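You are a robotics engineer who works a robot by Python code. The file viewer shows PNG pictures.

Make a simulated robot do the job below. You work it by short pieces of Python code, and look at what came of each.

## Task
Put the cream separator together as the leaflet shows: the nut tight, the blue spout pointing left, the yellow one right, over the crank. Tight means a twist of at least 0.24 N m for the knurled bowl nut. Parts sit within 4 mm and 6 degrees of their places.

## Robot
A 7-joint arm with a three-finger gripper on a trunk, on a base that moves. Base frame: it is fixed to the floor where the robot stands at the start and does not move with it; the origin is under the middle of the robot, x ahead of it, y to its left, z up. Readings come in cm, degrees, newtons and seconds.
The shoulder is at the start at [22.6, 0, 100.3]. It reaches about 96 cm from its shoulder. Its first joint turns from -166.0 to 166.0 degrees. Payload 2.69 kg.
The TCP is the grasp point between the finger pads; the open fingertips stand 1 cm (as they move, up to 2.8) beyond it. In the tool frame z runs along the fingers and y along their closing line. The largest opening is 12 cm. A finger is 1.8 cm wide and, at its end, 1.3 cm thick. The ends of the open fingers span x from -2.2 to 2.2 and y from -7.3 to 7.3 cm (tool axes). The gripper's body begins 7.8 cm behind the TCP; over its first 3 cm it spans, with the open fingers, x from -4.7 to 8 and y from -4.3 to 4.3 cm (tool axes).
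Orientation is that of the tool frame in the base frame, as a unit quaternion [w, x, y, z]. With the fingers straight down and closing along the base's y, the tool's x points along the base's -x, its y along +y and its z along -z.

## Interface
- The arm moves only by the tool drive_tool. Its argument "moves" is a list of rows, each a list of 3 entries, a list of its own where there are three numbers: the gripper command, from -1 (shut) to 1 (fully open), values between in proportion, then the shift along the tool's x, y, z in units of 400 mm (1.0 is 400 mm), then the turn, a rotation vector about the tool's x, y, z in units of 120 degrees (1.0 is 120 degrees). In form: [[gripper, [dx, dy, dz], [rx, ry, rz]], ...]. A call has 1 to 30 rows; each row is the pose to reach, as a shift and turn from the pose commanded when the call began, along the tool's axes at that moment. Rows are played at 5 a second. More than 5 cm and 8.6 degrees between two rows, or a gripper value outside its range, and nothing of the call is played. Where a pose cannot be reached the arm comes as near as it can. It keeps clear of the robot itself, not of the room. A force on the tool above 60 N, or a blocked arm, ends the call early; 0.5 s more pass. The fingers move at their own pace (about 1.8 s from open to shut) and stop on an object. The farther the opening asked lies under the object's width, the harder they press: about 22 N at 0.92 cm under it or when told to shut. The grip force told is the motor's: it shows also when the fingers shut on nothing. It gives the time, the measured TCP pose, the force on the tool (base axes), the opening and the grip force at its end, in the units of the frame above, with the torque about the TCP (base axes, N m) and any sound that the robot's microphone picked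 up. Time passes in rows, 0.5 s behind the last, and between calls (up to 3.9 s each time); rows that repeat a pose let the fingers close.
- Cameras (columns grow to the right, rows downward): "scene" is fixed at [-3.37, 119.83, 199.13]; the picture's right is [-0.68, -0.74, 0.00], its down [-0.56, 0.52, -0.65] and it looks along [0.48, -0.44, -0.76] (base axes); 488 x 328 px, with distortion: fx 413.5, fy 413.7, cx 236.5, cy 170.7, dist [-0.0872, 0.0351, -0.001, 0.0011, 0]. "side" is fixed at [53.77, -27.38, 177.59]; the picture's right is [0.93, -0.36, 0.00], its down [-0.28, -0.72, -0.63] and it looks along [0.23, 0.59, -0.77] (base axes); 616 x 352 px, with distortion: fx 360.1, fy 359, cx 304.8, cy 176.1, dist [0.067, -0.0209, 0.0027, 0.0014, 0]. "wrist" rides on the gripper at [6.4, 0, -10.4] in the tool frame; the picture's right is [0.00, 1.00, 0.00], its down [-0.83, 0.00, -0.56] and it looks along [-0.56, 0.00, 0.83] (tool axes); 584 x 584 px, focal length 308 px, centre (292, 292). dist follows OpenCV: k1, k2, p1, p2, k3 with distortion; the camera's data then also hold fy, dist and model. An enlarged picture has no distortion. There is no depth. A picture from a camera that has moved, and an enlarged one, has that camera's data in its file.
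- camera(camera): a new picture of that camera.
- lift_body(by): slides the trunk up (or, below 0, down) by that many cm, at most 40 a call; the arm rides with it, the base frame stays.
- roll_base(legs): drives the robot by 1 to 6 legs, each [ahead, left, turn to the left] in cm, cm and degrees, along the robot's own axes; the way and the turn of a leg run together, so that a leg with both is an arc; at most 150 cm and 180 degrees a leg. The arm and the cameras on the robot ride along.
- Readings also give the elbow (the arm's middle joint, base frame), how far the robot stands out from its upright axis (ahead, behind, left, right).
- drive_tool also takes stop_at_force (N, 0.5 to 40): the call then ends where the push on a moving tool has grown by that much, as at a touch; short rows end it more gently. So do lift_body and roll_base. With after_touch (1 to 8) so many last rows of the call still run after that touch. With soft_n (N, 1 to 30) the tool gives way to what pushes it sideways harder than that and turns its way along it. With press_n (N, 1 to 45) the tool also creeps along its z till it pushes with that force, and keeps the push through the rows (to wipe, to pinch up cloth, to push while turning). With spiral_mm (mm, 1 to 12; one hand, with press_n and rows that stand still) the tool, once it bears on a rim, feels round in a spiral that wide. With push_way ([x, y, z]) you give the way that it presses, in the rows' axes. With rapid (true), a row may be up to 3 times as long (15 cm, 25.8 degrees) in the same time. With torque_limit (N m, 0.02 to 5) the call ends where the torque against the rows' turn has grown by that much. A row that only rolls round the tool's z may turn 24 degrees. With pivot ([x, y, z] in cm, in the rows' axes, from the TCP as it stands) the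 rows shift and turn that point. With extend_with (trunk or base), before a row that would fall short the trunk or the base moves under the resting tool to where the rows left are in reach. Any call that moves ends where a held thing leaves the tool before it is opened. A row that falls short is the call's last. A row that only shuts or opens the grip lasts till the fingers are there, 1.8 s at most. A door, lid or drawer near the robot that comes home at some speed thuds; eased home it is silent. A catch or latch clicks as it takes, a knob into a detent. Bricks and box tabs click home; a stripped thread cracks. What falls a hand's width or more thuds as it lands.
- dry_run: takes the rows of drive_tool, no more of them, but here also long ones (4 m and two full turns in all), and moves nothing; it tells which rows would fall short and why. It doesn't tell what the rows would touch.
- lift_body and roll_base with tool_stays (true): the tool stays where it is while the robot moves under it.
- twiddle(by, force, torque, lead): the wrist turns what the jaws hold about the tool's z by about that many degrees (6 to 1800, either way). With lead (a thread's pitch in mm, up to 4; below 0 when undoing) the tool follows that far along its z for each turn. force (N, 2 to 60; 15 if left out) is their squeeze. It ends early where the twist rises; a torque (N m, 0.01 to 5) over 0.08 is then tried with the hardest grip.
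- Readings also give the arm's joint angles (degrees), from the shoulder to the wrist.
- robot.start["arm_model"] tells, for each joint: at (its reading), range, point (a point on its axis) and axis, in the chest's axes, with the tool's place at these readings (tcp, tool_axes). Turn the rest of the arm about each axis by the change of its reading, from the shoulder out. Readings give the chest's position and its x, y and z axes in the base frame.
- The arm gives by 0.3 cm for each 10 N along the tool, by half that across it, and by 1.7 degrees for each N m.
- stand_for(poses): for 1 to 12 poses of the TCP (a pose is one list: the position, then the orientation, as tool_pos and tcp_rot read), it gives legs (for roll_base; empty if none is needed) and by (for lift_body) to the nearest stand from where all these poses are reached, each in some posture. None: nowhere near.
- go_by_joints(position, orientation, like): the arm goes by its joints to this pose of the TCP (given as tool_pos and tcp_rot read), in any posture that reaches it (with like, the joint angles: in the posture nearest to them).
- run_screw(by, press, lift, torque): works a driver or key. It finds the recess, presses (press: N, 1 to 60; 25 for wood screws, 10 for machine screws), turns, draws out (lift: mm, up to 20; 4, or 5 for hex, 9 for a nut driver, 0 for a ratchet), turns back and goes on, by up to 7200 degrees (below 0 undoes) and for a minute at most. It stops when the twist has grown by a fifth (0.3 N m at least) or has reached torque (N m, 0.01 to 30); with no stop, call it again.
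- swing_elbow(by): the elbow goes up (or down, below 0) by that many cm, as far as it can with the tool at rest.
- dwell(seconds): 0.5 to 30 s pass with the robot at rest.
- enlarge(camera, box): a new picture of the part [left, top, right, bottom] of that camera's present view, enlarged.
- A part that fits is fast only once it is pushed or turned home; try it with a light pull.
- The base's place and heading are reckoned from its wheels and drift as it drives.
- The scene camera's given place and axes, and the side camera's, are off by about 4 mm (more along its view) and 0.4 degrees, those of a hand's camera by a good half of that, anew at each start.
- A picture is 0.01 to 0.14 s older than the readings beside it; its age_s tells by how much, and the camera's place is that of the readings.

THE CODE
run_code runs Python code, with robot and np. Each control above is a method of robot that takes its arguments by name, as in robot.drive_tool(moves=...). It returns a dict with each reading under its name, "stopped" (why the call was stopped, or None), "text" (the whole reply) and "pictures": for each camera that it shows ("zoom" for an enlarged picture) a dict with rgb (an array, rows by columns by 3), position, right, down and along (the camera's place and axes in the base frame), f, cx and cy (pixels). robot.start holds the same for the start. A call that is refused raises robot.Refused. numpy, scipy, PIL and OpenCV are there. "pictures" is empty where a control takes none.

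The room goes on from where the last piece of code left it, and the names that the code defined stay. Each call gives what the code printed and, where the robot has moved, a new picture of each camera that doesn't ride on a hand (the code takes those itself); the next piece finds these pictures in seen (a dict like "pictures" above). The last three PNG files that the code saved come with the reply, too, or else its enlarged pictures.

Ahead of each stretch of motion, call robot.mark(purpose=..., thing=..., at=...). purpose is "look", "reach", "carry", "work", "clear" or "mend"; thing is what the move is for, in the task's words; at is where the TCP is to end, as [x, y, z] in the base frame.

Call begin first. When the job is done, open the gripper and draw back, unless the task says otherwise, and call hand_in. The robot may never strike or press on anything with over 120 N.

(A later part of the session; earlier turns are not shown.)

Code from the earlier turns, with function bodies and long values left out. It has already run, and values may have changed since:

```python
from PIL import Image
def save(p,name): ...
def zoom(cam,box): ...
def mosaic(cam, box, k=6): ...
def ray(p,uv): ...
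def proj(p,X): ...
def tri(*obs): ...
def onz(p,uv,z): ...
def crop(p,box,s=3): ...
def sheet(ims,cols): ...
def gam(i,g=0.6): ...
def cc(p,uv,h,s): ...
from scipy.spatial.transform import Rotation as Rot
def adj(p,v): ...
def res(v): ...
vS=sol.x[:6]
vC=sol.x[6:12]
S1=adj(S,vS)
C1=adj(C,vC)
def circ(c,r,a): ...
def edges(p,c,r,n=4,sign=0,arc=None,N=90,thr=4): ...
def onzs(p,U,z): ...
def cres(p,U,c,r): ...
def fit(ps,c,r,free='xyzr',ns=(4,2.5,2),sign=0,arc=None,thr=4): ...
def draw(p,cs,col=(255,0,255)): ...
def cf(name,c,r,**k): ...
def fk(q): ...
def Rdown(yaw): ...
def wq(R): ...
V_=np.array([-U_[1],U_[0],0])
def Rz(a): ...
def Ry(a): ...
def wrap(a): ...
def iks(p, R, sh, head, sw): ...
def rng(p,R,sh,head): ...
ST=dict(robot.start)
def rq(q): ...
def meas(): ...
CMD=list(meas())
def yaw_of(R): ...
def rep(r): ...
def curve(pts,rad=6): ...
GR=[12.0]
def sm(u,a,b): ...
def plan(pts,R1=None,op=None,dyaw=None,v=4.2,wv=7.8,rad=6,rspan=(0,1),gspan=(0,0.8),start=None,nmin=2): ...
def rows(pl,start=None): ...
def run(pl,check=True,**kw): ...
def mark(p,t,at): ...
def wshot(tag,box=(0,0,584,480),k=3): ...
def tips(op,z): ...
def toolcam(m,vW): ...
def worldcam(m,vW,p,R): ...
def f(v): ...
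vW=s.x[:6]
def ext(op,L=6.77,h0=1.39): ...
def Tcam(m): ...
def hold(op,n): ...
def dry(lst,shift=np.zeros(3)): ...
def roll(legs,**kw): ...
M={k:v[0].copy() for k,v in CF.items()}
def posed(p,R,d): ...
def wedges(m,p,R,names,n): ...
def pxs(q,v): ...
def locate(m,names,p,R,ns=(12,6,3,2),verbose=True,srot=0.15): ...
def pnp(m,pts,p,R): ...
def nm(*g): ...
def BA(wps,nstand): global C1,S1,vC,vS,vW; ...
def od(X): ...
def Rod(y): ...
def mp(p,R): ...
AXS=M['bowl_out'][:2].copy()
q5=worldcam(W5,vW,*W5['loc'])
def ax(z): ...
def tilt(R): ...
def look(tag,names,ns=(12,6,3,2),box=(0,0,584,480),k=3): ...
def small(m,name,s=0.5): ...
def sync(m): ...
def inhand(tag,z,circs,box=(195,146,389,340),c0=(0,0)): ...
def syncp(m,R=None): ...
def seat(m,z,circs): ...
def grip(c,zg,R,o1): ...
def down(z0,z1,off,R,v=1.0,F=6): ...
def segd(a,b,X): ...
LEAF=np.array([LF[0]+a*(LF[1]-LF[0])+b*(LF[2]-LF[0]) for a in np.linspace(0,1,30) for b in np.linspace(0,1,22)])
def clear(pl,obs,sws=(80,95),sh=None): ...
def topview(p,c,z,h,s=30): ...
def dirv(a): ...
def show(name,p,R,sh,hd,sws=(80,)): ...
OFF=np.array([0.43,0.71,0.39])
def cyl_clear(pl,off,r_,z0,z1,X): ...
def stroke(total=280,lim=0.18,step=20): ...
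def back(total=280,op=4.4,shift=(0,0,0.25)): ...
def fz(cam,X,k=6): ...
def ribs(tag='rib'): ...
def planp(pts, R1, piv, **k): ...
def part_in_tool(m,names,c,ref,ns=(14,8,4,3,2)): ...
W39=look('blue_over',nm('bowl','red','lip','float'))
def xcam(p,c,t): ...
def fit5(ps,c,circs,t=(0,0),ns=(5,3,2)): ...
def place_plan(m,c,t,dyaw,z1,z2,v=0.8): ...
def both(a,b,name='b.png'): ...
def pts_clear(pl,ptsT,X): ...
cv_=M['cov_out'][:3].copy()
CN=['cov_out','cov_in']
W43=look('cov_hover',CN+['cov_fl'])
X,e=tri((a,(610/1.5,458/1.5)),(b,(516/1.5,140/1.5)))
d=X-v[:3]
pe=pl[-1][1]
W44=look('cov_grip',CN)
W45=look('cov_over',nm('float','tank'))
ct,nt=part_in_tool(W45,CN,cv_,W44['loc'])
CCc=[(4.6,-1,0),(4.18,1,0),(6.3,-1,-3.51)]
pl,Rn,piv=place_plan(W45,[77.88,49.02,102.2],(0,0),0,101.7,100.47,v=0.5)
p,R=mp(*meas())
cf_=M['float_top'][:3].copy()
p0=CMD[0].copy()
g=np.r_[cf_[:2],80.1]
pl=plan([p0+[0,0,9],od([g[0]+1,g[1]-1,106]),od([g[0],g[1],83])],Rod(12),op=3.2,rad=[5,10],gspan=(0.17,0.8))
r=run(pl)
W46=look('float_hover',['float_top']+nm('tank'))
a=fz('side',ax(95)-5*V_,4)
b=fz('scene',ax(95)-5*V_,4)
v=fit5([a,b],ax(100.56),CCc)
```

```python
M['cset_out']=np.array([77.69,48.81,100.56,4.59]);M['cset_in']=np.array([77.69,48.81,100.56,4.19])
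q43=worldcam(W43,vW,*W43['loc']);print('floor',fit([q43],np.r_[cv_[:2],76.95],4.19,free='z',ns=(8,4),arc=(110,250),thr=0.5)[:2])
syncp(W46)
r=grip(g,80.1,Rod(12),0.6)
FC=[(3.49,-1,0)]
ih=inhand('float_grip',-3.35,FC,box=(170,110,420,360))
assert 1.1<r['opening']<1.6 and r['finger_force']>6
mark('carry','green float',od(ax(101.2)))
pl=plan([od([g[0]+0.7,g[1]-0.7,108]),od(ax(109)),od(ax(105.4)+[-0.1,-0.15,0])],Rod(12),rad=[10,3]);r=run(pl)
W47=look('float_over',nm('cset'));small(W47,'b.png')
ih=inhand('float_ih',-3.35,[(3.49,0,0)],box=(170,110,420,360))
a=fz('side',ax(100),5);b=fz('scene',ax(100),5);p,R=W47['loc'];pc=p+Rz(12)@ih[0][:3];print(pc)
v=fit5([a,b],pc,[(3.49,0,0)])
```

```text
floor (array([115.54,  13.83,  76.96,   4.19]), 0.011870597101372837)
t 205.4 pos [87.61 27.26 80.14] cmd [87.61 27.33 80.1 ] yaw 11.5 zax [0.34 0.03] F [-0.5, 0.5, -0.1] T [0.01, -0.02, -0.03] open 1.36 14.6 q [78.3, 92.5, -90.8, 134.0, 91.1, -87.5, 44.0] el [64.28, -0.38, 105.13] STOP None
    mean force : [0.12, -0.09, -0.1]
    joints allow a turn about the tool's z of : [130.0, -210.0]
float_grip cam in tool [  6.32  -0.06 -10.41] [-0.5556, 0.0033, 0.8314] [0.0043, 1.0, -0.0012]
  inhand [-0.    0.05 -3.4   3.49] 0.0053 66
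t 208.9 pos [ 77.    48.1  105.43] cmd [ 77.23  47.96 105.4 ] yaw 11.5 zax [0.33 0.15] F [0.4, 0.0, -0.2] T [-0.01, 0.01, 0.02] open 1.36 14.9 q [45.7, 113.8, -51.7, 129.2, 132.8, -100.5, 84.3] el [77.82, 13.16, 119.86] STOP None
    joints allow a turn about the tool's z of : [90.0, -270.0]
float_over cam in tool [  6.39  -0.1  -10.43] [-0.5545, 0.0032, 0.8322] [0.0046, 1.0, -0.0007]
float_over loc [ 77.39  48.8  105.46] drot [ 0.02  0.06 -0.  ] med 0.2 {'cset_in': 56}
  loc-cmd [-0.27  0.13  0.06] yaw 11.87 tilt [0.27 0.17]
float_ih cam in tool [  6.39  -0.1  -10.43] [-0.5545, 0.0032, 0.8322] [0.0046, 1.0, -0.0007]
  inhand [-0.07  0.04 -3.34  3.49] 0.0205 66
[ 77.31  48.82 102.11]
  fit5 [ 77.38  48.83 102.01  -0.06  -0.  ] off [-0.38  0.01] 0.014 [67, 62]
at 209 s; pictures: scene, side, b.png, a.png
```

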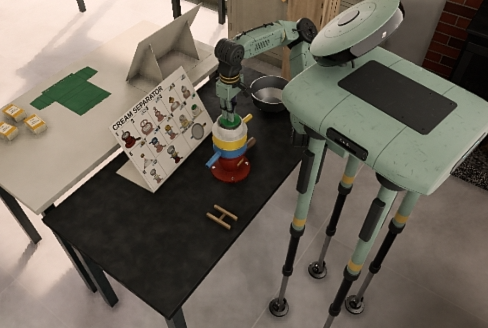

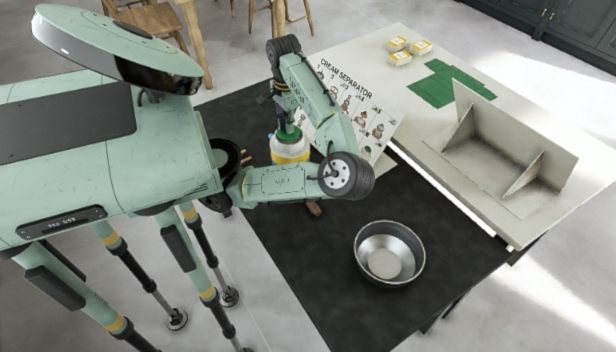

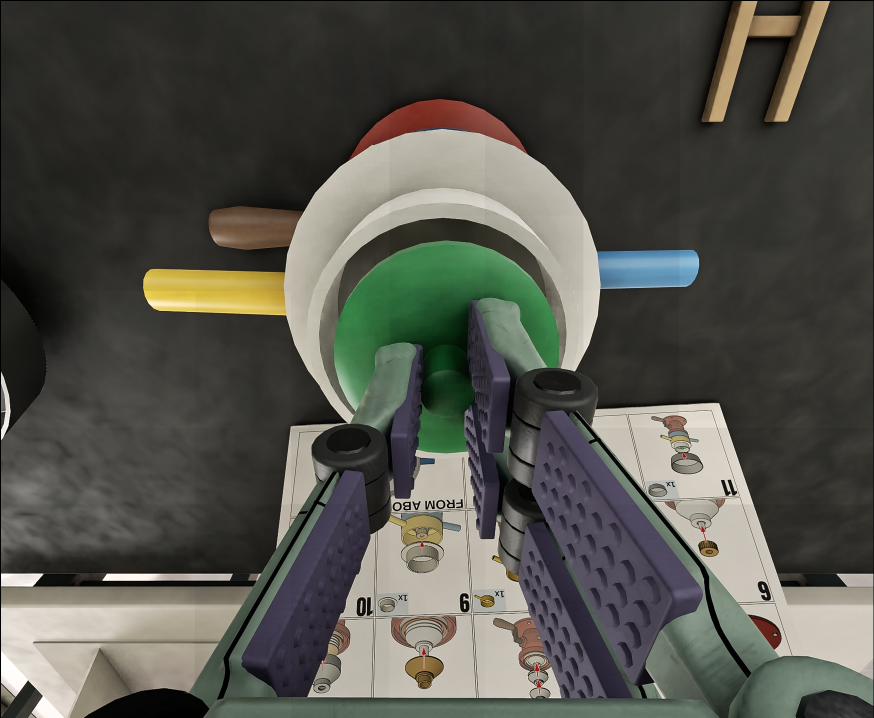

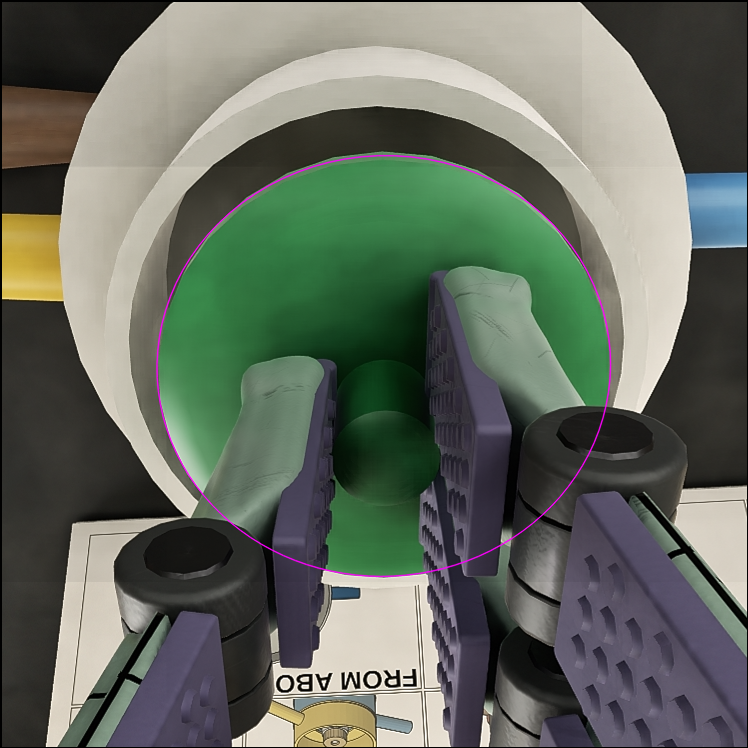

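```python
W47['loc']=(W47['loc'][0],Rdown(12))
pl,Rn,piv=place_plan(W47,[77.40,48.83,102.03],(0,0),0,101.2,97.8,v=0.9)
r=run(pl,stop_at_force=4);CMD[1]=Rn
W48=look('float_down',nm('cset'));assert abs(W48['loc'][0][2]-101.27)<0.3 and np.linalg.norm(W48['loc'][0][:2]-AXS)<0.25
syncp(W48)
mark('clear','green float',od(ax(106)))
r=run(hold(2.6,2))
W49=look('float_set',nm('cset'));seat(W49,97.88,[(3.49,0,0)]);small(W49,'a.png')
# tank grasp options
sh=np.array(ST['chest position'])+10*np.array(ST['chest axes'][0]);ctk=M['tank_out'][:3].copy()
def tank_pose(c,a,two_in,tilt=11.85,depth=0.3):
    # TCP on the wall at direction a, tool z along the wall
    R=Rot.from_rotvec(np.radians(tilt)*dirv(a+90))*Rdown(a+90 if two_in else a-90)
    rm=(9.22+9.78)/2 if two_in else (9.44+9.77)/2
    return np.asarray(c)+rm*dirv(a)+R.apply([0,0,depth]),R
for a_ in(-90,-60,-30,0,30,60,90,120,150,180,-135):
    p,R=tank_pose(ctk,a_,True);show('pick%d'%a_,od(p),R,sh,0,(85,))
    p,R=tank_pose(ax(111.5),a_,True);show('   put',od(p),R,sh,0,(80,))
```

```text
t 211.7 pos [ 77.3   47.89 101.2 ] cmd [ 77.3   47.89 101.2 ] yaw 11.5 zax [0.34 0.03] F [0.0, 0.5, -0.1] T [0.04, 0.01, -0.02] open 1.36 14.6 q [46.1, 110.8, -56.5, 133.8, 127.9, -97.2, 84.8] el [78.38, 12.4, 118.08] STOP stopped in row 8: the force on the tool changed by as much as was asked; the commanded pose now lies on the row's line, as far along as the tool got
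    joints allow a turn about the tool's z of : [90.0, -270.0]
    stopped in row 8 : the force on the tool changed by as much as was asked; the commanded pose now lies on the row's line, as far along as the tool got
float_down cam in tool [  6.08  -0.21 -10.59] [-0.5549, 0.0045, 0.8318] [0.0052, 0.9999, -0.0019]
float_down loc [ 77.83  48.62 101.25] drot [ 0.09 -0.03  0.  ] med 0.21 {'cset_out': 30, 'cset_in': 64}
  loc-cmd [0.09 0.02 0.05] yaw 11.87 tilt [0.37 0.13]
t 212.7 pos [ 77.31  47.89 101.2 ] cmd [ 77.39  47.91 101.25] yaw 11.5 zax [0.34 0.03] F [-0.1, -0.4, 0.3] T [0.0, -0.02, -0.01] open 2.59 0.1 q [46.1, 110.8, -56.5, 133.8, 127.9, -97.2, 84.8] el [78.38, 12.4, 118.08] STOP None
    mean force : [-0.07, 0.01, 0.17]
    joints allow a turn about the tool's z of : [90.0, -270.0]
float_set cam in tool [  6.09  -0.21 -10.59] [-0.555, 0.0043, 0.8318] [0.0051, 0.9999, -0.0018]
float_set loc [ 77.83  48.62 101.26] drot [ 0.1   0.02 -0.  ] med 0.2 {'cset_out': 26, 'cset_in': 61}
  loc-cmd [ 0. -0.  0.] yaw 11.87 tilt [0.33 0.14]
  seat [77.72 48.69 98.03  3.49] 0.0157 54
  pick-90    d=55.6 (array([ 91.,  97., -90.,  91., 109., -90.,  -0.]), array([ 56.,  -2., 108.]), np.float64(29.3))
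     put     d=38.9 (array([ 81., 117., -43., 126., 146., -95.,  66.]), array([ 61.,   4., 122.]), np.float64(29.3))
  pick-60    d=59.7 (array([ 79.,  96., -91.,  80., 107., -96., -29.]), array([ 64.,  -0., 107.]), np.float64(29.3))
     put     d=43.7 (array([ 69., 118., -52., 117., 144., -99.,  35.]), array([ 67.,   6., 122.]), np.float64(29.3))
  pick-30    d=60.9 (array([  71.,   96.,  -91.,   77.,  104., -100.,  -53.]), array([ 69.,   2., 107.]), np.float64(29.3))
     put     d=48.0 (array([  55.,  119.,  -60.,  108.,  140., -104.,   10.]), array([ 73.,  11., 122.]), np.float64(29.3))
  pick0      d=59.2 (array([  66.,   97.,  -91.,   81.,  100., -101.,  -74.]), array([ 71.,   3., 107.]), np.float64(29.3))
     put     d=51.0 (array([  41.,  119.,  -64.,  102.,  137., -109.,  -14.]), array([ 79.,  16., 122.]), np.float64(28.8))
  pick30     d=54.7 (array([  66.,   97.,  -90.,   93.,   96., -101.,  -93.]), array([ 71.,   3., 108.]), np.float64(29.3))
     put     d=52.0 (array([  29.,  119.,  -66.,   99.,  134., -113.,  -35.]), array([ 82.,  22., 122.]), np.float64(27.5))
  pick60     d=48.2 (array([  70.,   97.,  -89.,  108.,   93., -100., -112.]), array([ 69.,   2., 108.]), np.float64(29.3))
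     put     d=51.0 (array([  21.,  119.,  -64.,  101.,  132., -116.,  -55.]), array([ 83.,  26., 122.]), np.float64(26.3))
  pick90     d=40.9 (array([  77.,   97.,  -87.,  122.,   90.,  -97., -135.]), array([ 65.,   0., 108.]), np.float64(29.3))
     put     d=48.1 (array([  16.,  119.,  -60.,  108.,  132., -117.,  -73.]), array([ 84.,  29., 122.]), np.float64(25.6))
  pick120    d=34.7 (array([  89.,   97.,  -85.,  134.,   87.,  -91., -165.]), array([ 57.,  -1., 108.]), np.float64(29.3))
     put     d=43.9 (array([  15.,  118.,  -53.,  117.,  133., -117.,  -92.]), array([ 84.,  29., 122.]), np.float64(25.5))
  pick150    d=32.5 (array([103.,  97., -84., 138.,  88., -83., 155.]), array([ 49.,  -1., 108.]), np.float64(29.3))
     put     d=39.1 (array([  18.,  117.,  -43.,  126.,  136., -116., -115.]), array([ 84.,  27., 122.]), np.float64(26.1))
  pick180    d=35.6 (array([112.,  97., -85., 132.,  94., -77., 111.]), array([ 43.,  -0., 108.]), np.float64(29.3))
     put     d=35.2 (array([  31.,  115.,  -32.,  133.,  140., -112., -148.]), array([ 81.,  20., 121.]), np.float64(27.9))
  pick-135   d=45.8 (array([107.,  97., -88., 113., 105., -80.,  50.]), array([ 46.,  -1., 108.]), np.float64(29.3))
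     put     d=34.0 (array([ 73., 114., -27., 135., 146., -97., 131.]), array([ 64.,   4., 121.]), np.float64(29.3))
at 213 s; pictures: scene, side, a.png
```

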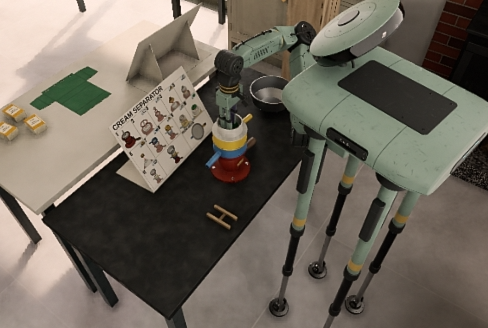

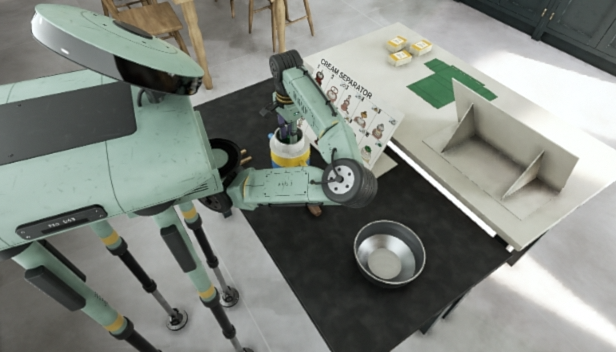

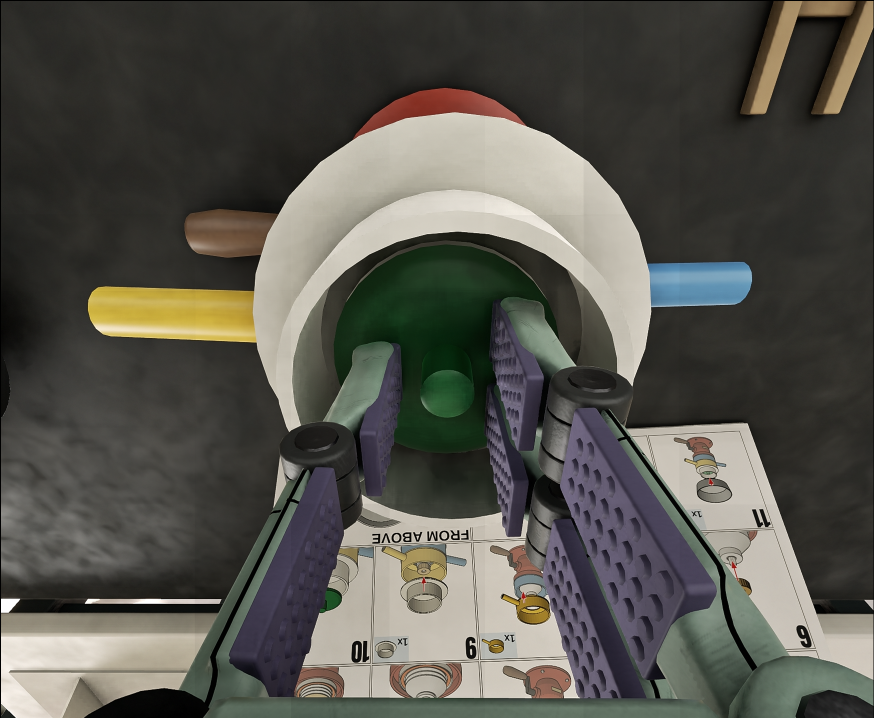

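```python
aT=-78
gT,RT=tank_pose(ctk,aT,True,depth=0.8);RTo=Rot.from_euler('z',-OFF[2],degrees=True)*RT;zt=RT.apply([0,0,1.])
p2,_=tank_pose(ax(113),aT,True,depth=0.8);p3,_=tank_pose(ax(109),aT,True,depth=0.8)
print(dry([(od(ax(108)),Rod(12)),(od(gT-zt*18),RTo),(od(gT),RTo),(od(gT+[0,0,27]),RTo),(od(p2),RTo),(od(p3),RTo),(od(p3-zt*5.5),RTo)]))
p0=CMD[0].copy()
mark('reach','milk tank',od(gT))
pl=plan([p0+[0,0,8.5],od(gT-zt*21),od(gT-zt*5)],RTo,op=3.0,rad=[4.5,10],rspan=(0.1,0.75),gspan=(0.15,0.7));r=run(pl)
TN=['tank_out','tank_in']
M['tank_fl']=np.r_[ctk[:2],76.94,4.89]
W50=look('tank_hover',TN);small(W50,'a.png')
a=fz('side',ax(98),6);b=fz('scene',ax(98),6);both(a,b)
print(fit([a,b],ax(99.86),0.76,free='xyz',ns=(4,3,2),thr=1.5)[:2]);v=fit5([a,b],ax(100.56),CCc)
```

```text
would fall short: row 4, 5 (row 4: the arm would meet the robot's body; short by 1.1 cm and 0.0 degrees; another posture of the arm reaches the last pose; with extend_with the robot looks for a place from which the rows are in reach)
t 217.3 pos [94.65 -1.24 89.21] cmd [94.61 -1.14 89.26] yaw 11.7 zax [-1.96 11.37] F [1.0, 0.6, -0.3] T [0.01, 0.01, -0.01] open 2.89 0.1 q [85.2, 96.3, -84.0, 82.9, 107.1, -99.0, -11.9] el [59.9, -1.03, 107.5] STOP None
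    joints allow a turn about the tool's z of : [180.0, -160.0]
tank_hover cam in tool [  6.31  -0.1  -10.32] [-0.5548, 0.0035, 0.8321] [0.0047, 1.0, -0.0011]
tank_hover loc [95.44 -0.36 89.23] drot [0.01 0.07 0.  ] med 0.26 {'tank_out': 40, 'tank_in': 43}
  loc-cmd [ 0.07 -0.05 -0.03] yaw 12.06 tilt [-2.11 11.37]
(array([77.85, 48.68, 99.83,  0.76]), 0.004687643601751945)
  fit5 [ 77.7   48.82 100.53   0.03  -0.03] off [-0.06  0.  ] 0.008 [80, 90, 45, 88, 90, 38]
at 217 s; pictures: scene, side, a.png, b.png
```

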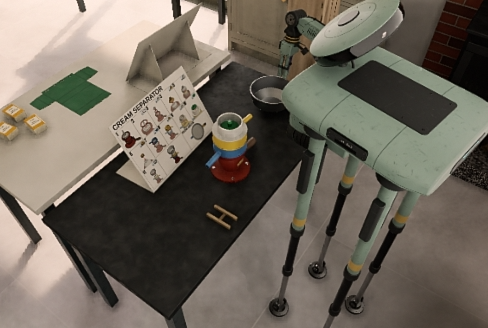

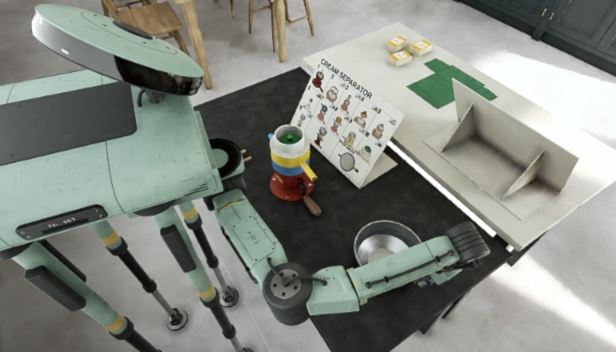

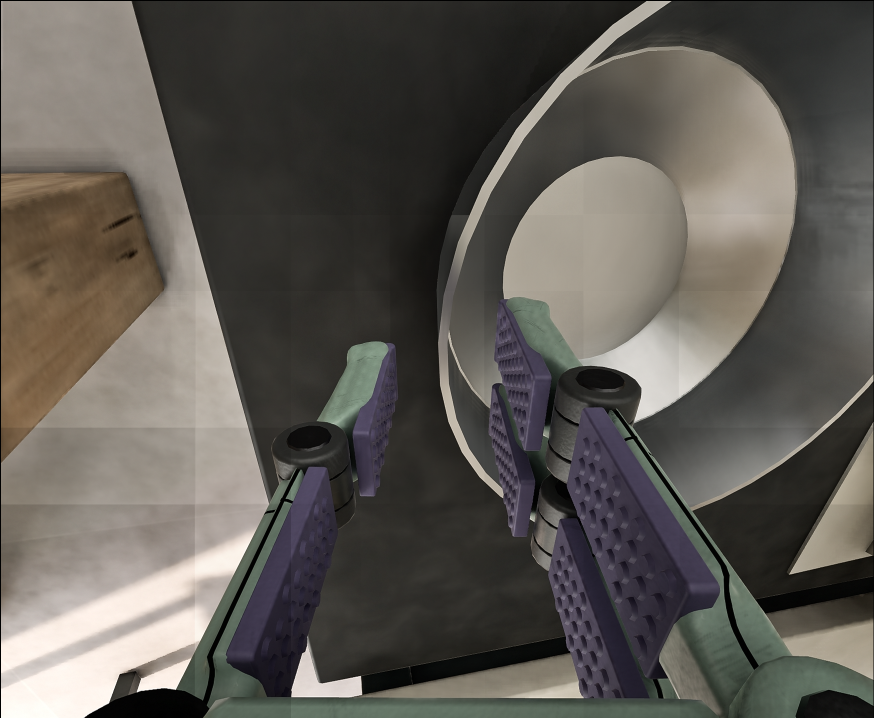

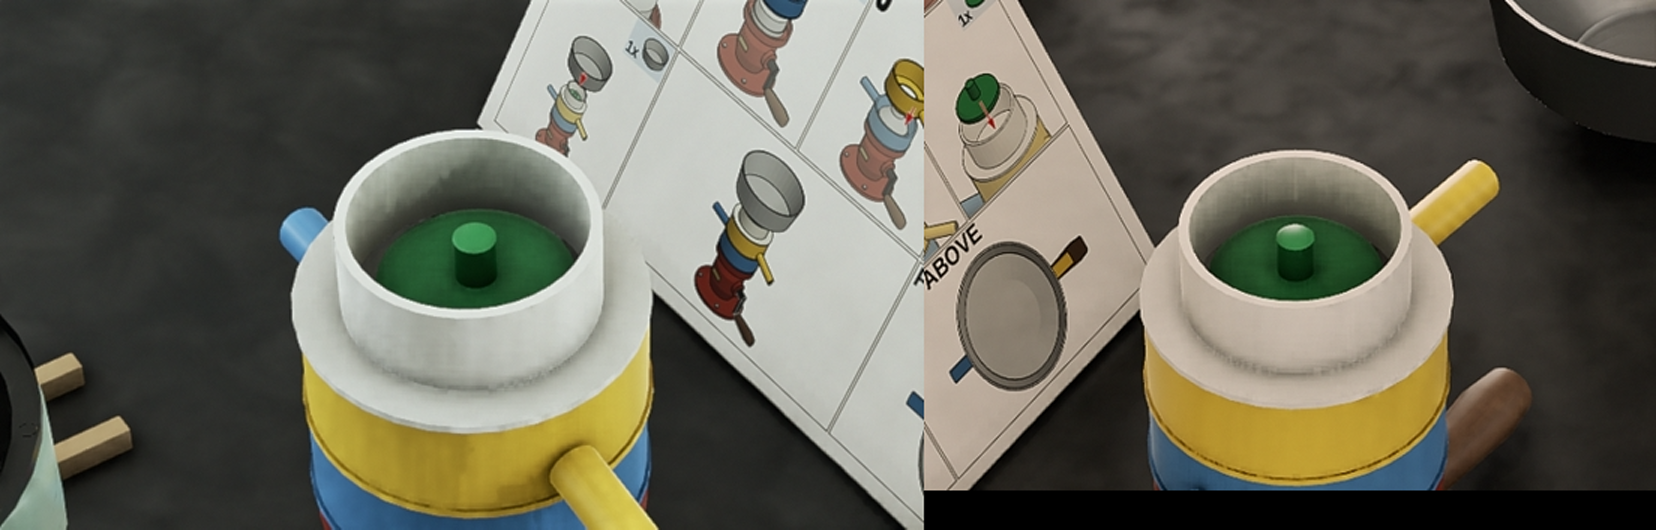

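```python
syncp(W50)
ct0=RT.inv().apply(ctk-gT)
def tank_path(start,piv,aP,ztop,zend,Rbase=None):
    Rn=Rot.from_euler('z',aP-aT,degrees=True)*(RTo if Rbase is None else Rbase);st=(start[0]+start[1].apply(piv),start[1])
    pl=plan([od(ctk+[0,0,12]),od([89,25,ztop]),od(ax(ztop)),od(ax(zend))] if zend<ztop else [od(ctk+[0,0,12]),od([89,25,ztop]),od(ax(ztop))],Rn,start=st,v=3.3,rad=[7,7,1.5],rspan=(0.1,0.6))
    return [(o,p-R.apply(piv),R) for o,p,R in pl],Rn
for aP in(-78,-60,-45,-30,-15):
    for zt_ in(113.5,112.3):
        pl,Rn=tank_path((od(gT),RTo),ct0,aP,zt_,zt_);pe=pl[-1][1]-[0,0,zt_-109]
        t=robot.dry_run(moves=rows([(3,od(gT),RTo)]+pl+[(3,pe,Rn),(3,pe-Rn.apply([0,0,5.2]),Rn)]))['text'];print(aP,zt_,len(pl),t[:170])
```

```text
-78 113.5 21 every row is in reach
-78 112.3 21 every row is in reach
-60 113.5 21 every row is in reach
-60 112.3 21 every row is in reach
-45 113.5 21 every row is in reach
-45 112.3 21 every row is in reach
-30 113.5 21 every row is in reach
-30 112.3 21 every row is in reach
-15 113.5 21 every row is in reach
-15 112.3 21 every row is in reach
at 217 s; pictures: scene, side
```

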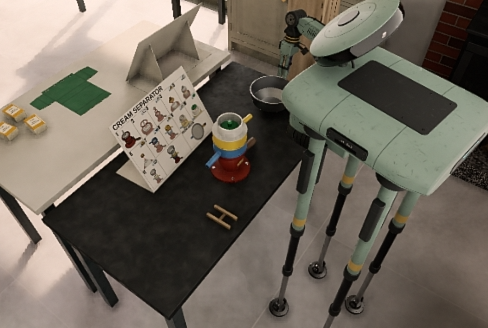

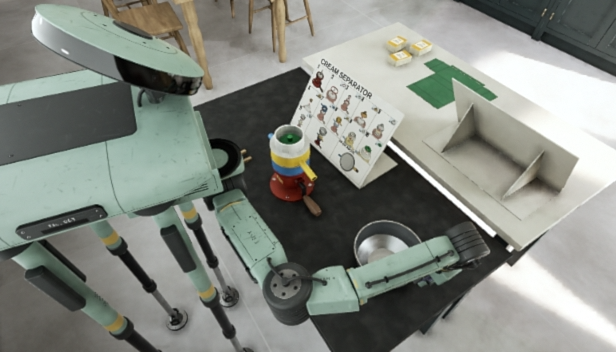

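```python
pl=plan([od(gT)],RTo,v=2);pe=pl[-1][1]
r=run(pl+[(3,pe,RTo),(0,pe,RTo),(0,pe,RTo)])
M['tank_knee_out']=np.r_[ctk[:2],79.48,8.29];M['tk_out']=M['tank_knee_out']
W51=look('tank_grip',TN+['tk_out']);ct,nt=part_in_tool(W51,TN+['tk_out'],ctk,W51['loc']);print(W51['loc'][1].apply(nt)*57.3)
assert 0.25<r['opening']<0.9
mark('carry','milk tank',od(tank_pose(ax(109.05),-55,True,depth=0.8)[0]))
r=run(plan([pe+[0,0,7]],RTo,v=2.2))
W52=wshot('tank_lift');small(W52,'a.png');ct,nt=part_in_tool(W52,TN+['tk_out'],ctk,W51['loc'],ns=(25,14,8,4,3,2));p,R=mp(*meas());print('part',p+R.apply(ct),R.apply(nt)*57.3)
a=fz('side',ctk+[0,0,4],3);b=fz('scene',ctk+[0,0,4],5);both(a,b)
```

```text
t 219.8 pos [94.22 -0.16 84.56] cmd [94.4  -0.13 84.36] yaw 11.6 zax [-1.95 11.37] F [-0.2, 0.6, -1.0] T [-0.01, 0.02, -0.06] open 0.49 21.5 q [86.4, 93.5, -87.3, 86.9, 104.8, -94.8, -10.4] el [59.24, -1.32, 105.68] STOP None
    mean force : [0.27, 0.08, -0.07]
    joints allow a turn about the tool's z of : [190.0, -160.0]
tank_grip cam in tool [  6.15  -0.11 -10.46] [-0.5548, 0.0019, 0.8321] [0.0039, 1.0, 0.0003]
tank_grip loc [95.19  0.77 84.27] drot [ 0.57  0.09 -0.  ] med 0.27 {'tk_out': 31}
  loc-cmd [ 0.03  0.07 -0.09] yaw 11.97 tilt [-2.11 11.92]
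  part centre in tool [0.06 9.27 1.09] axis [-0.4  12.27] {'tk_out': 33}
[-0.03  0.17 57.3 ]
t 221.5 pos [94.21 -0.1  91.42] cmd [94.4  -0.13 91.36] yaw 11.8 zax [-2.23 11.58] F [-0.1, -0.1, -2.9] T [-0.25, -0.05, 0.01] open 0.49 21.0 q [85.6, 98.3, -83.0, 84.2, 109.3, -100.0, -10.4] el [59.6, -0.8, 109.29] STOP None
    joints allow a turn about the tool's z of : [150.0, -160.0]
tank_lift cam in tool [  6.27  -0.15 -10.39] [-0.5544, 0.0005, 0.8323] [0.002, 1.0, 0.0007]
  part centre in tool [0.09 9.31 1.29] axis [-0.26 13.31] {'tk_out': 31}
part [92.91  9.87 92.07] [-0.25  1.54 57.28]
at 221 s; pictures: scene, side, a.png, b.png
```

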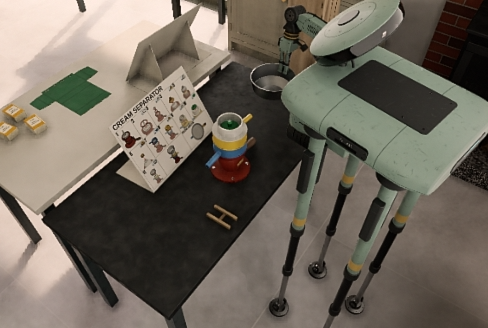

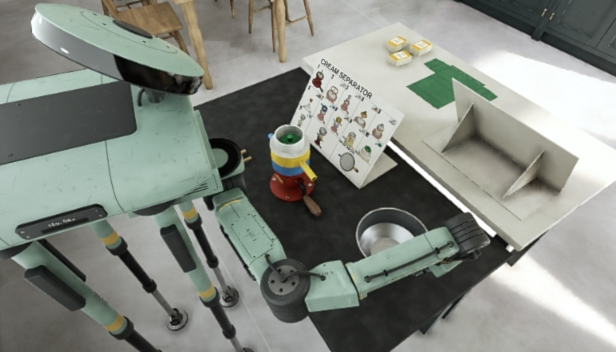

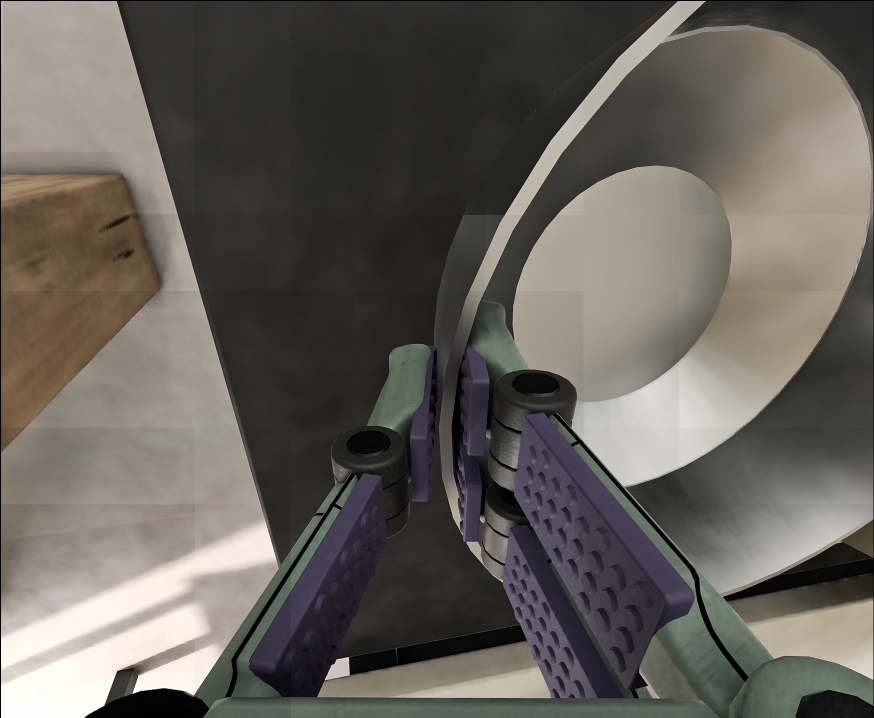

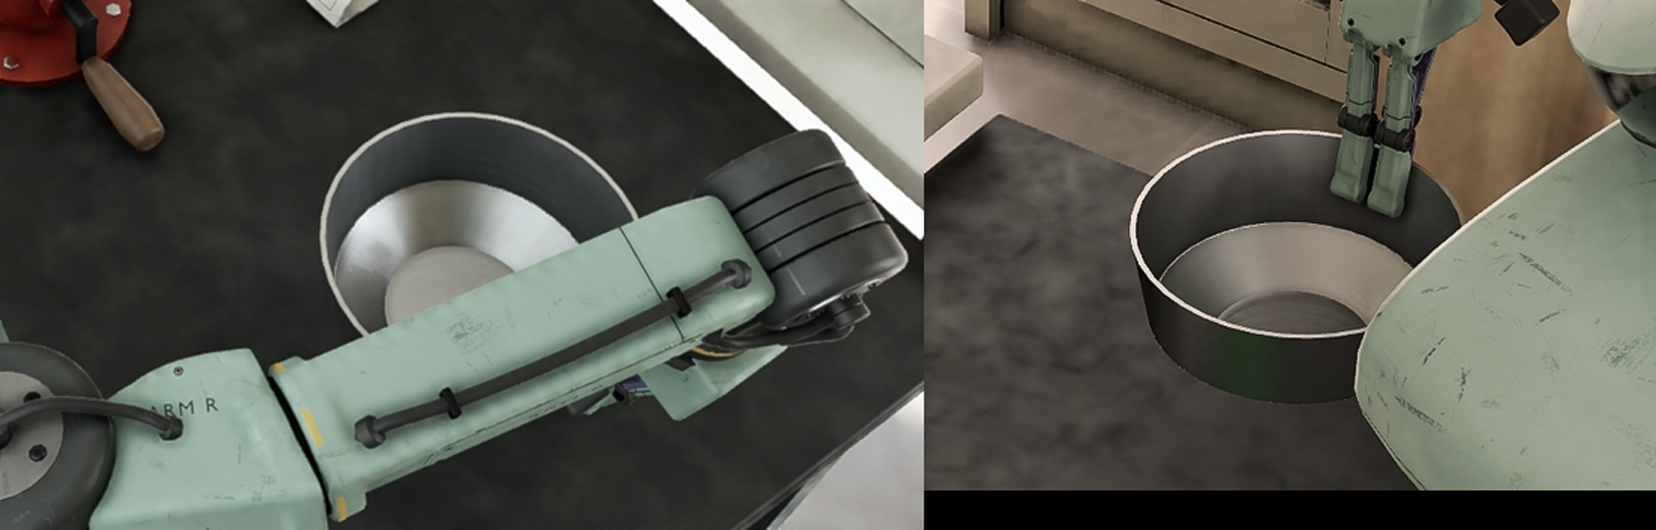

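```python
TC=[(9.79,-1,0),(9.47,1,0),(8.29,-1,-5.67)]
v=fit5([a,b],p+R.apply(ct),TC,t=(-0.25,1.5))
Rb=Rot.from_rotvec(np.radians([-v[4],v[3],0])).inv()*RTo;Rn=Rot.from_euler('z',23,degrees=True)*Rb
pl=planp([od(ctk+[0,0,13]),od([89,25,112.8]),od(ax(112.8)),od(ax(111.0))],Rn,ct,v=3.2,rad=[5,7,1.5],rspan=(0.05,0.6))
r=run(pl)
W53=wshot('tank_over');small(W53,'a.png');ct,nt=part_in_tool(W53,TN+['tk_out'],ctk,W51['loc'],ns=(25,14,8,4,3,2));p,R=mp(*meas());print('part',p+R.apply(ct),R.apply(nt)*57.3)
a=fz('side',ax(106),3.5);b=fz('scene',ax(105),4.5);both(a,b)
v=fit5([a,b],p+R.apply(ct),TC,t=R.apply(nt)[:2]*57.3)
```

```text
fit5 [93.09  9.93 91.92 -0.12  0.88] off [ 15.33 -38.89] 0.023 [63, 61, 48, 67, 70, 39]
t 225.9 pos [ 82.59  40.46 110.22] cmd [ 82.72  40.45 110.2 ] yaw 34.3 zax [-6.93 10.49] F [-0.2, 0.3, -2.3] T [-0.24, -0.19, 0.01] open 0.49 21.2 q [63.4, 112.4, -52.0, 116.9, 139.9, -102.0, 36.8] el [70.65, 6.29, 119.01] STOP None
    joints allow a turn about the tool's z of : [30.0, -220.0]
tank_over cam in tool [  6.42  -0.18 -10.47] [-0.5561, 0.0021, 0.8311] [0.0037, 1.0001, -0.0001]
  part centre in tool [-0.07  9.13  1.27] axis [-1.42 12.46] {'tk_out': 28}
part [ 77.91  48.8  110.98] [ 1.08  0.61 57.29]
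  fit5 [ 77.6   48.92 110.94  -0.06  -0.06] off [-0.16  0.11] 0.017 [68, 71, 33, 86, 85, 41]
at 226 s; pictures: scene, side, a.png, b.png
```

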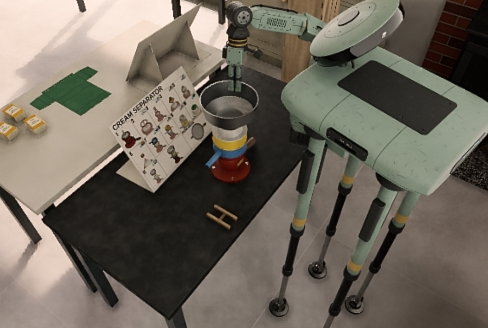

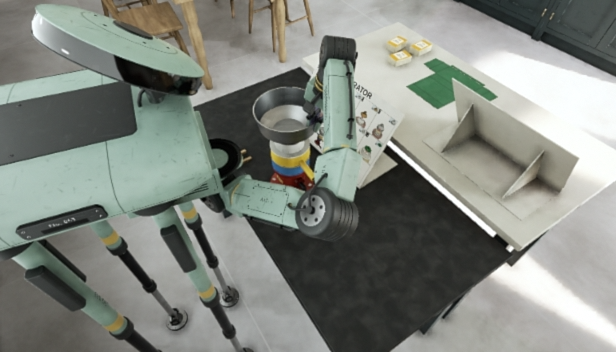

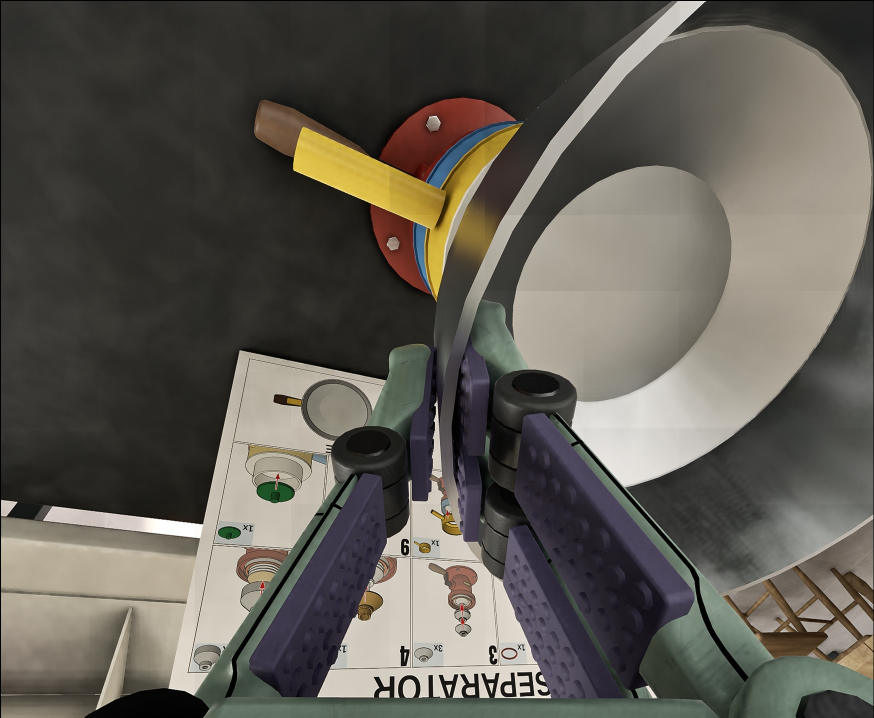

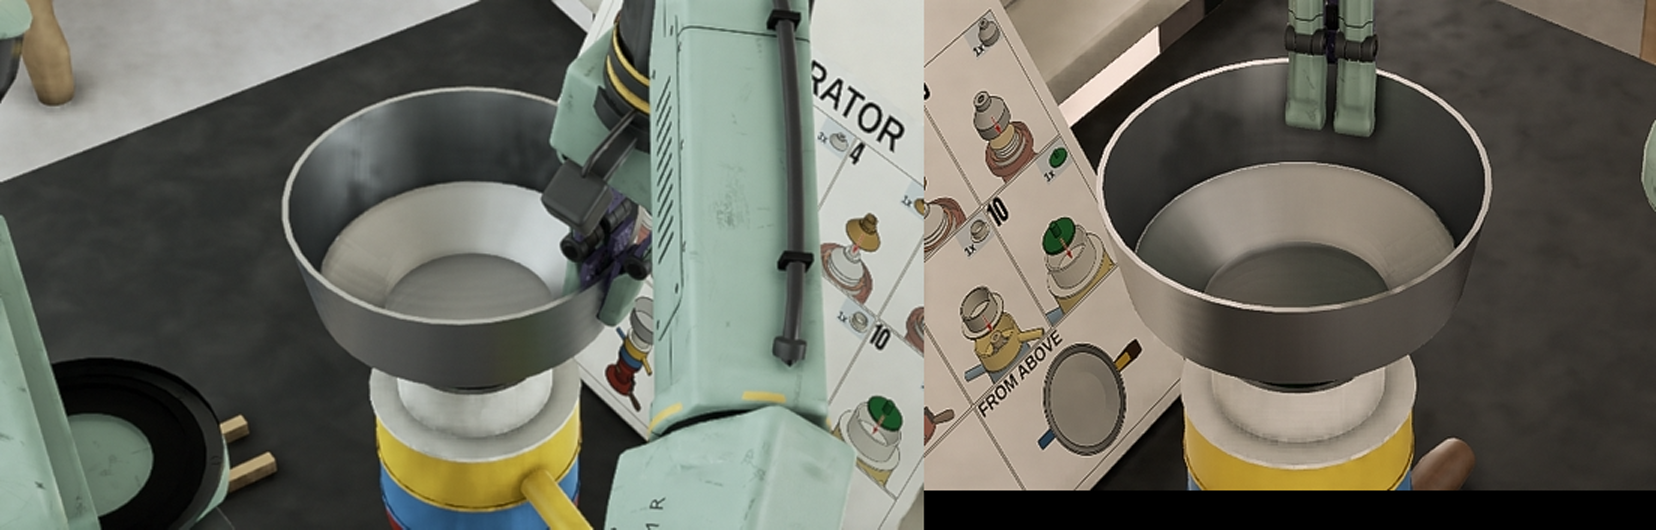

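```python
p0=CMD[0].copy();dd=np.array([0.11,-0.10,0])
r=run(plan([p0+dd+[0,0,-0.6],p0+dd+[0,0,-2.0]],Rn,v=0.45,rad=0.3),stop_at_force=6);CMD[1]=Rn
a=fz('side',ax(106),3.5);b=fz('scene',ax(105),4.5);both(a,b)
v=fit5([a,b],np.array([77.71,48.81,109.1]),TC)
```

```text
t 227.5 pos [ 82.71  40.36 108.42] cmd [ 82.83  40.35 108.2 ] yaw 34.3 zax [-6.97 10.61] F [0.9, -1.1, 0.1] T [-0.18, -0.12, 0.03] open 0.49 20.5 q [63.5, 110.6, -53.7, 119.1, 138.1, -100.6, 36.8] el [70.49, 5.74, 117.76] STOP None
    joints allow a turn about the tool's z of : [30.0, -220.0]
  fit5 [ 77.81  48.87 109.05  -0.02  -0.15] off [0.05 0.06] 0.018 [70, 72, 34, 86, 85, 44]
at 228 s; pictures: scene, side, b.png
```

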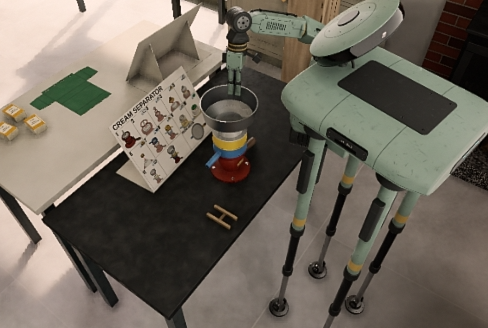

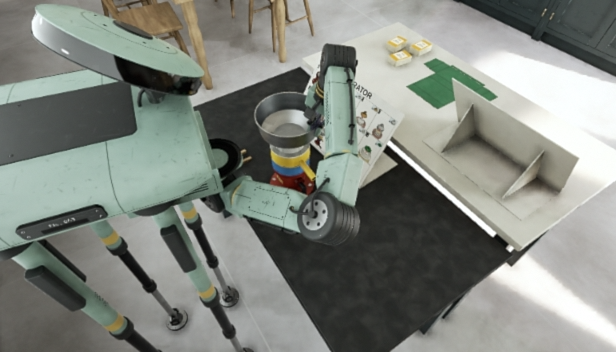

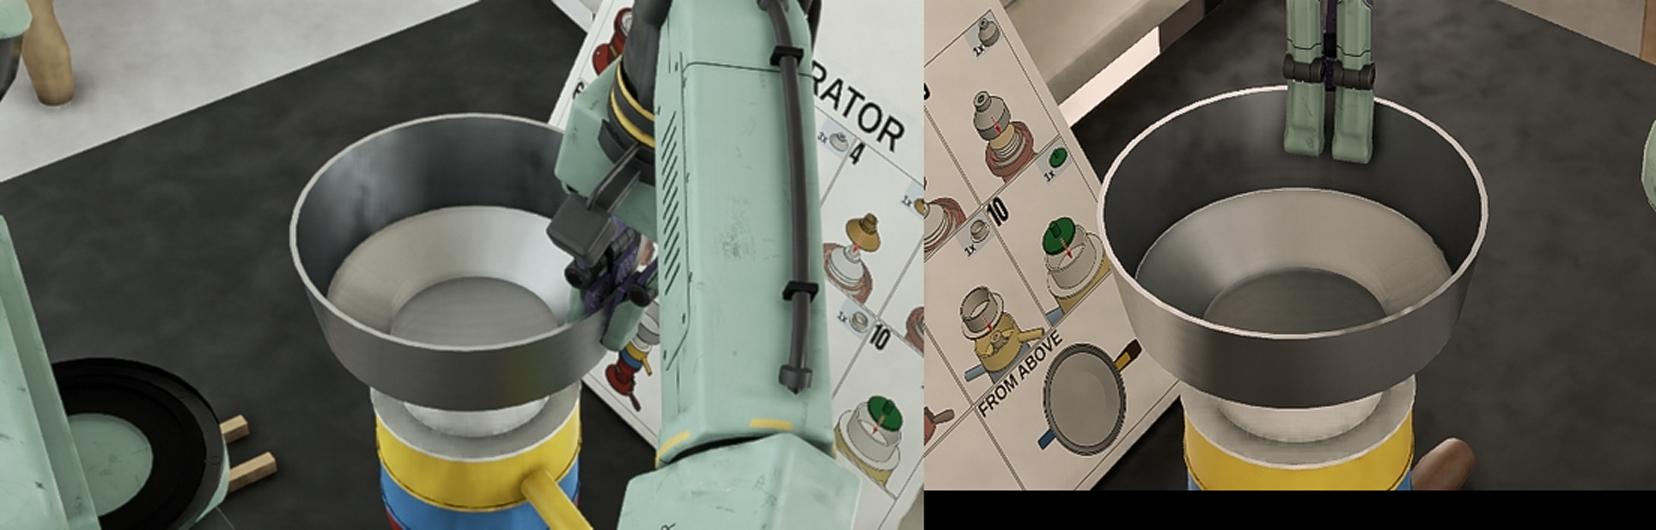

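```python
p0=CMD[0].copy();up=-Rn.apply([0,0,1.]);pe=od([97,23,111])
GR_old=GR[0];GR[0]=3.0
pl=plan([p0+up*7.2,pe],Rod(35),op=9,rad=[2.2],v=3,rspan=(0.35,1),gspan=(0.3,0.9))
GR[0]=GR_old
t=robot.dry_run(moves=rows(pl))['text'];print(t,[np.round(Rn.inv().apply(p-p0),1).tolist() for o,p,R in pl[:7]])
assert 'every row' in t
mark('clear','milk tank',pe)
r=run(hold(3.0,2));r=run(pl)
a=fz('side',ax(97),2.6);b=fz('scene',ax(97),3.5);both(a,b)
FS=adj(mosaic('side',[235,85,335,225]),vS);FC_=adj(mosaic('scene',[190,75,272,190]),vC)
Image.fromarray(sheet([FS['rgb'],FC_['rgb']],2)).save('a.png')
v=fit5([FS,FC_],np.array([77.76,48.81,109.05]),TC)
```

```text
every row is in reach [[0.0, 0.0, -0.6], [0.0, -0.0, -2.4], [-0.0, -0.0, -5.1], [-0.1, -1.7, -7.2], [-0.2, -4.6, -7.3], [-0.3, -7.6, -7.4], [-0.4, -10.5, -7.5]]
t 228.5 pos [ 82.74  40.34 108.16] cmd [ 82.83  40.35 108.2 ] yaw 34.3 zax [-6.68 10.46] F [0.7, -0.1, 0.8] T [0.01, 0.03, -0.01] open 3.0 0.1 q [63.5, 110.7, -53.6, 119.3, 137.8, -100.6, 36.9] el [70.79, 6.17, 117.75] STOP None
    mean force : [0.07, 0.09, 0.03]
    joints allow a turn about the tool's z of : [30.0, -220.0]
t 231.4 pos [ 96.14  22.31 111.21] cmd [ 96.39  22.16 111.  ] yaw 34.7 zax [0. 0.] F [-0.4, -0.2, -0.2] T [-0.03, -0.02, -0.02] open 9.0 0.1 q [68.6, 113.4, -62.8, 94.4, 117.6, -112.7, 2.4] el [68.31, 5.02, 119.2] STOP None
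    joints allow a turn about the tool's z of : [40.0, -170.0]
  fit5 [ 77.81  48.89 109.03  -0.06  -0.05] off [0.05 0.07] 0.013 [71, 90, 43, 89, 90, 43]
at 231 s; pictures: scene, side, b.png, a.png
```

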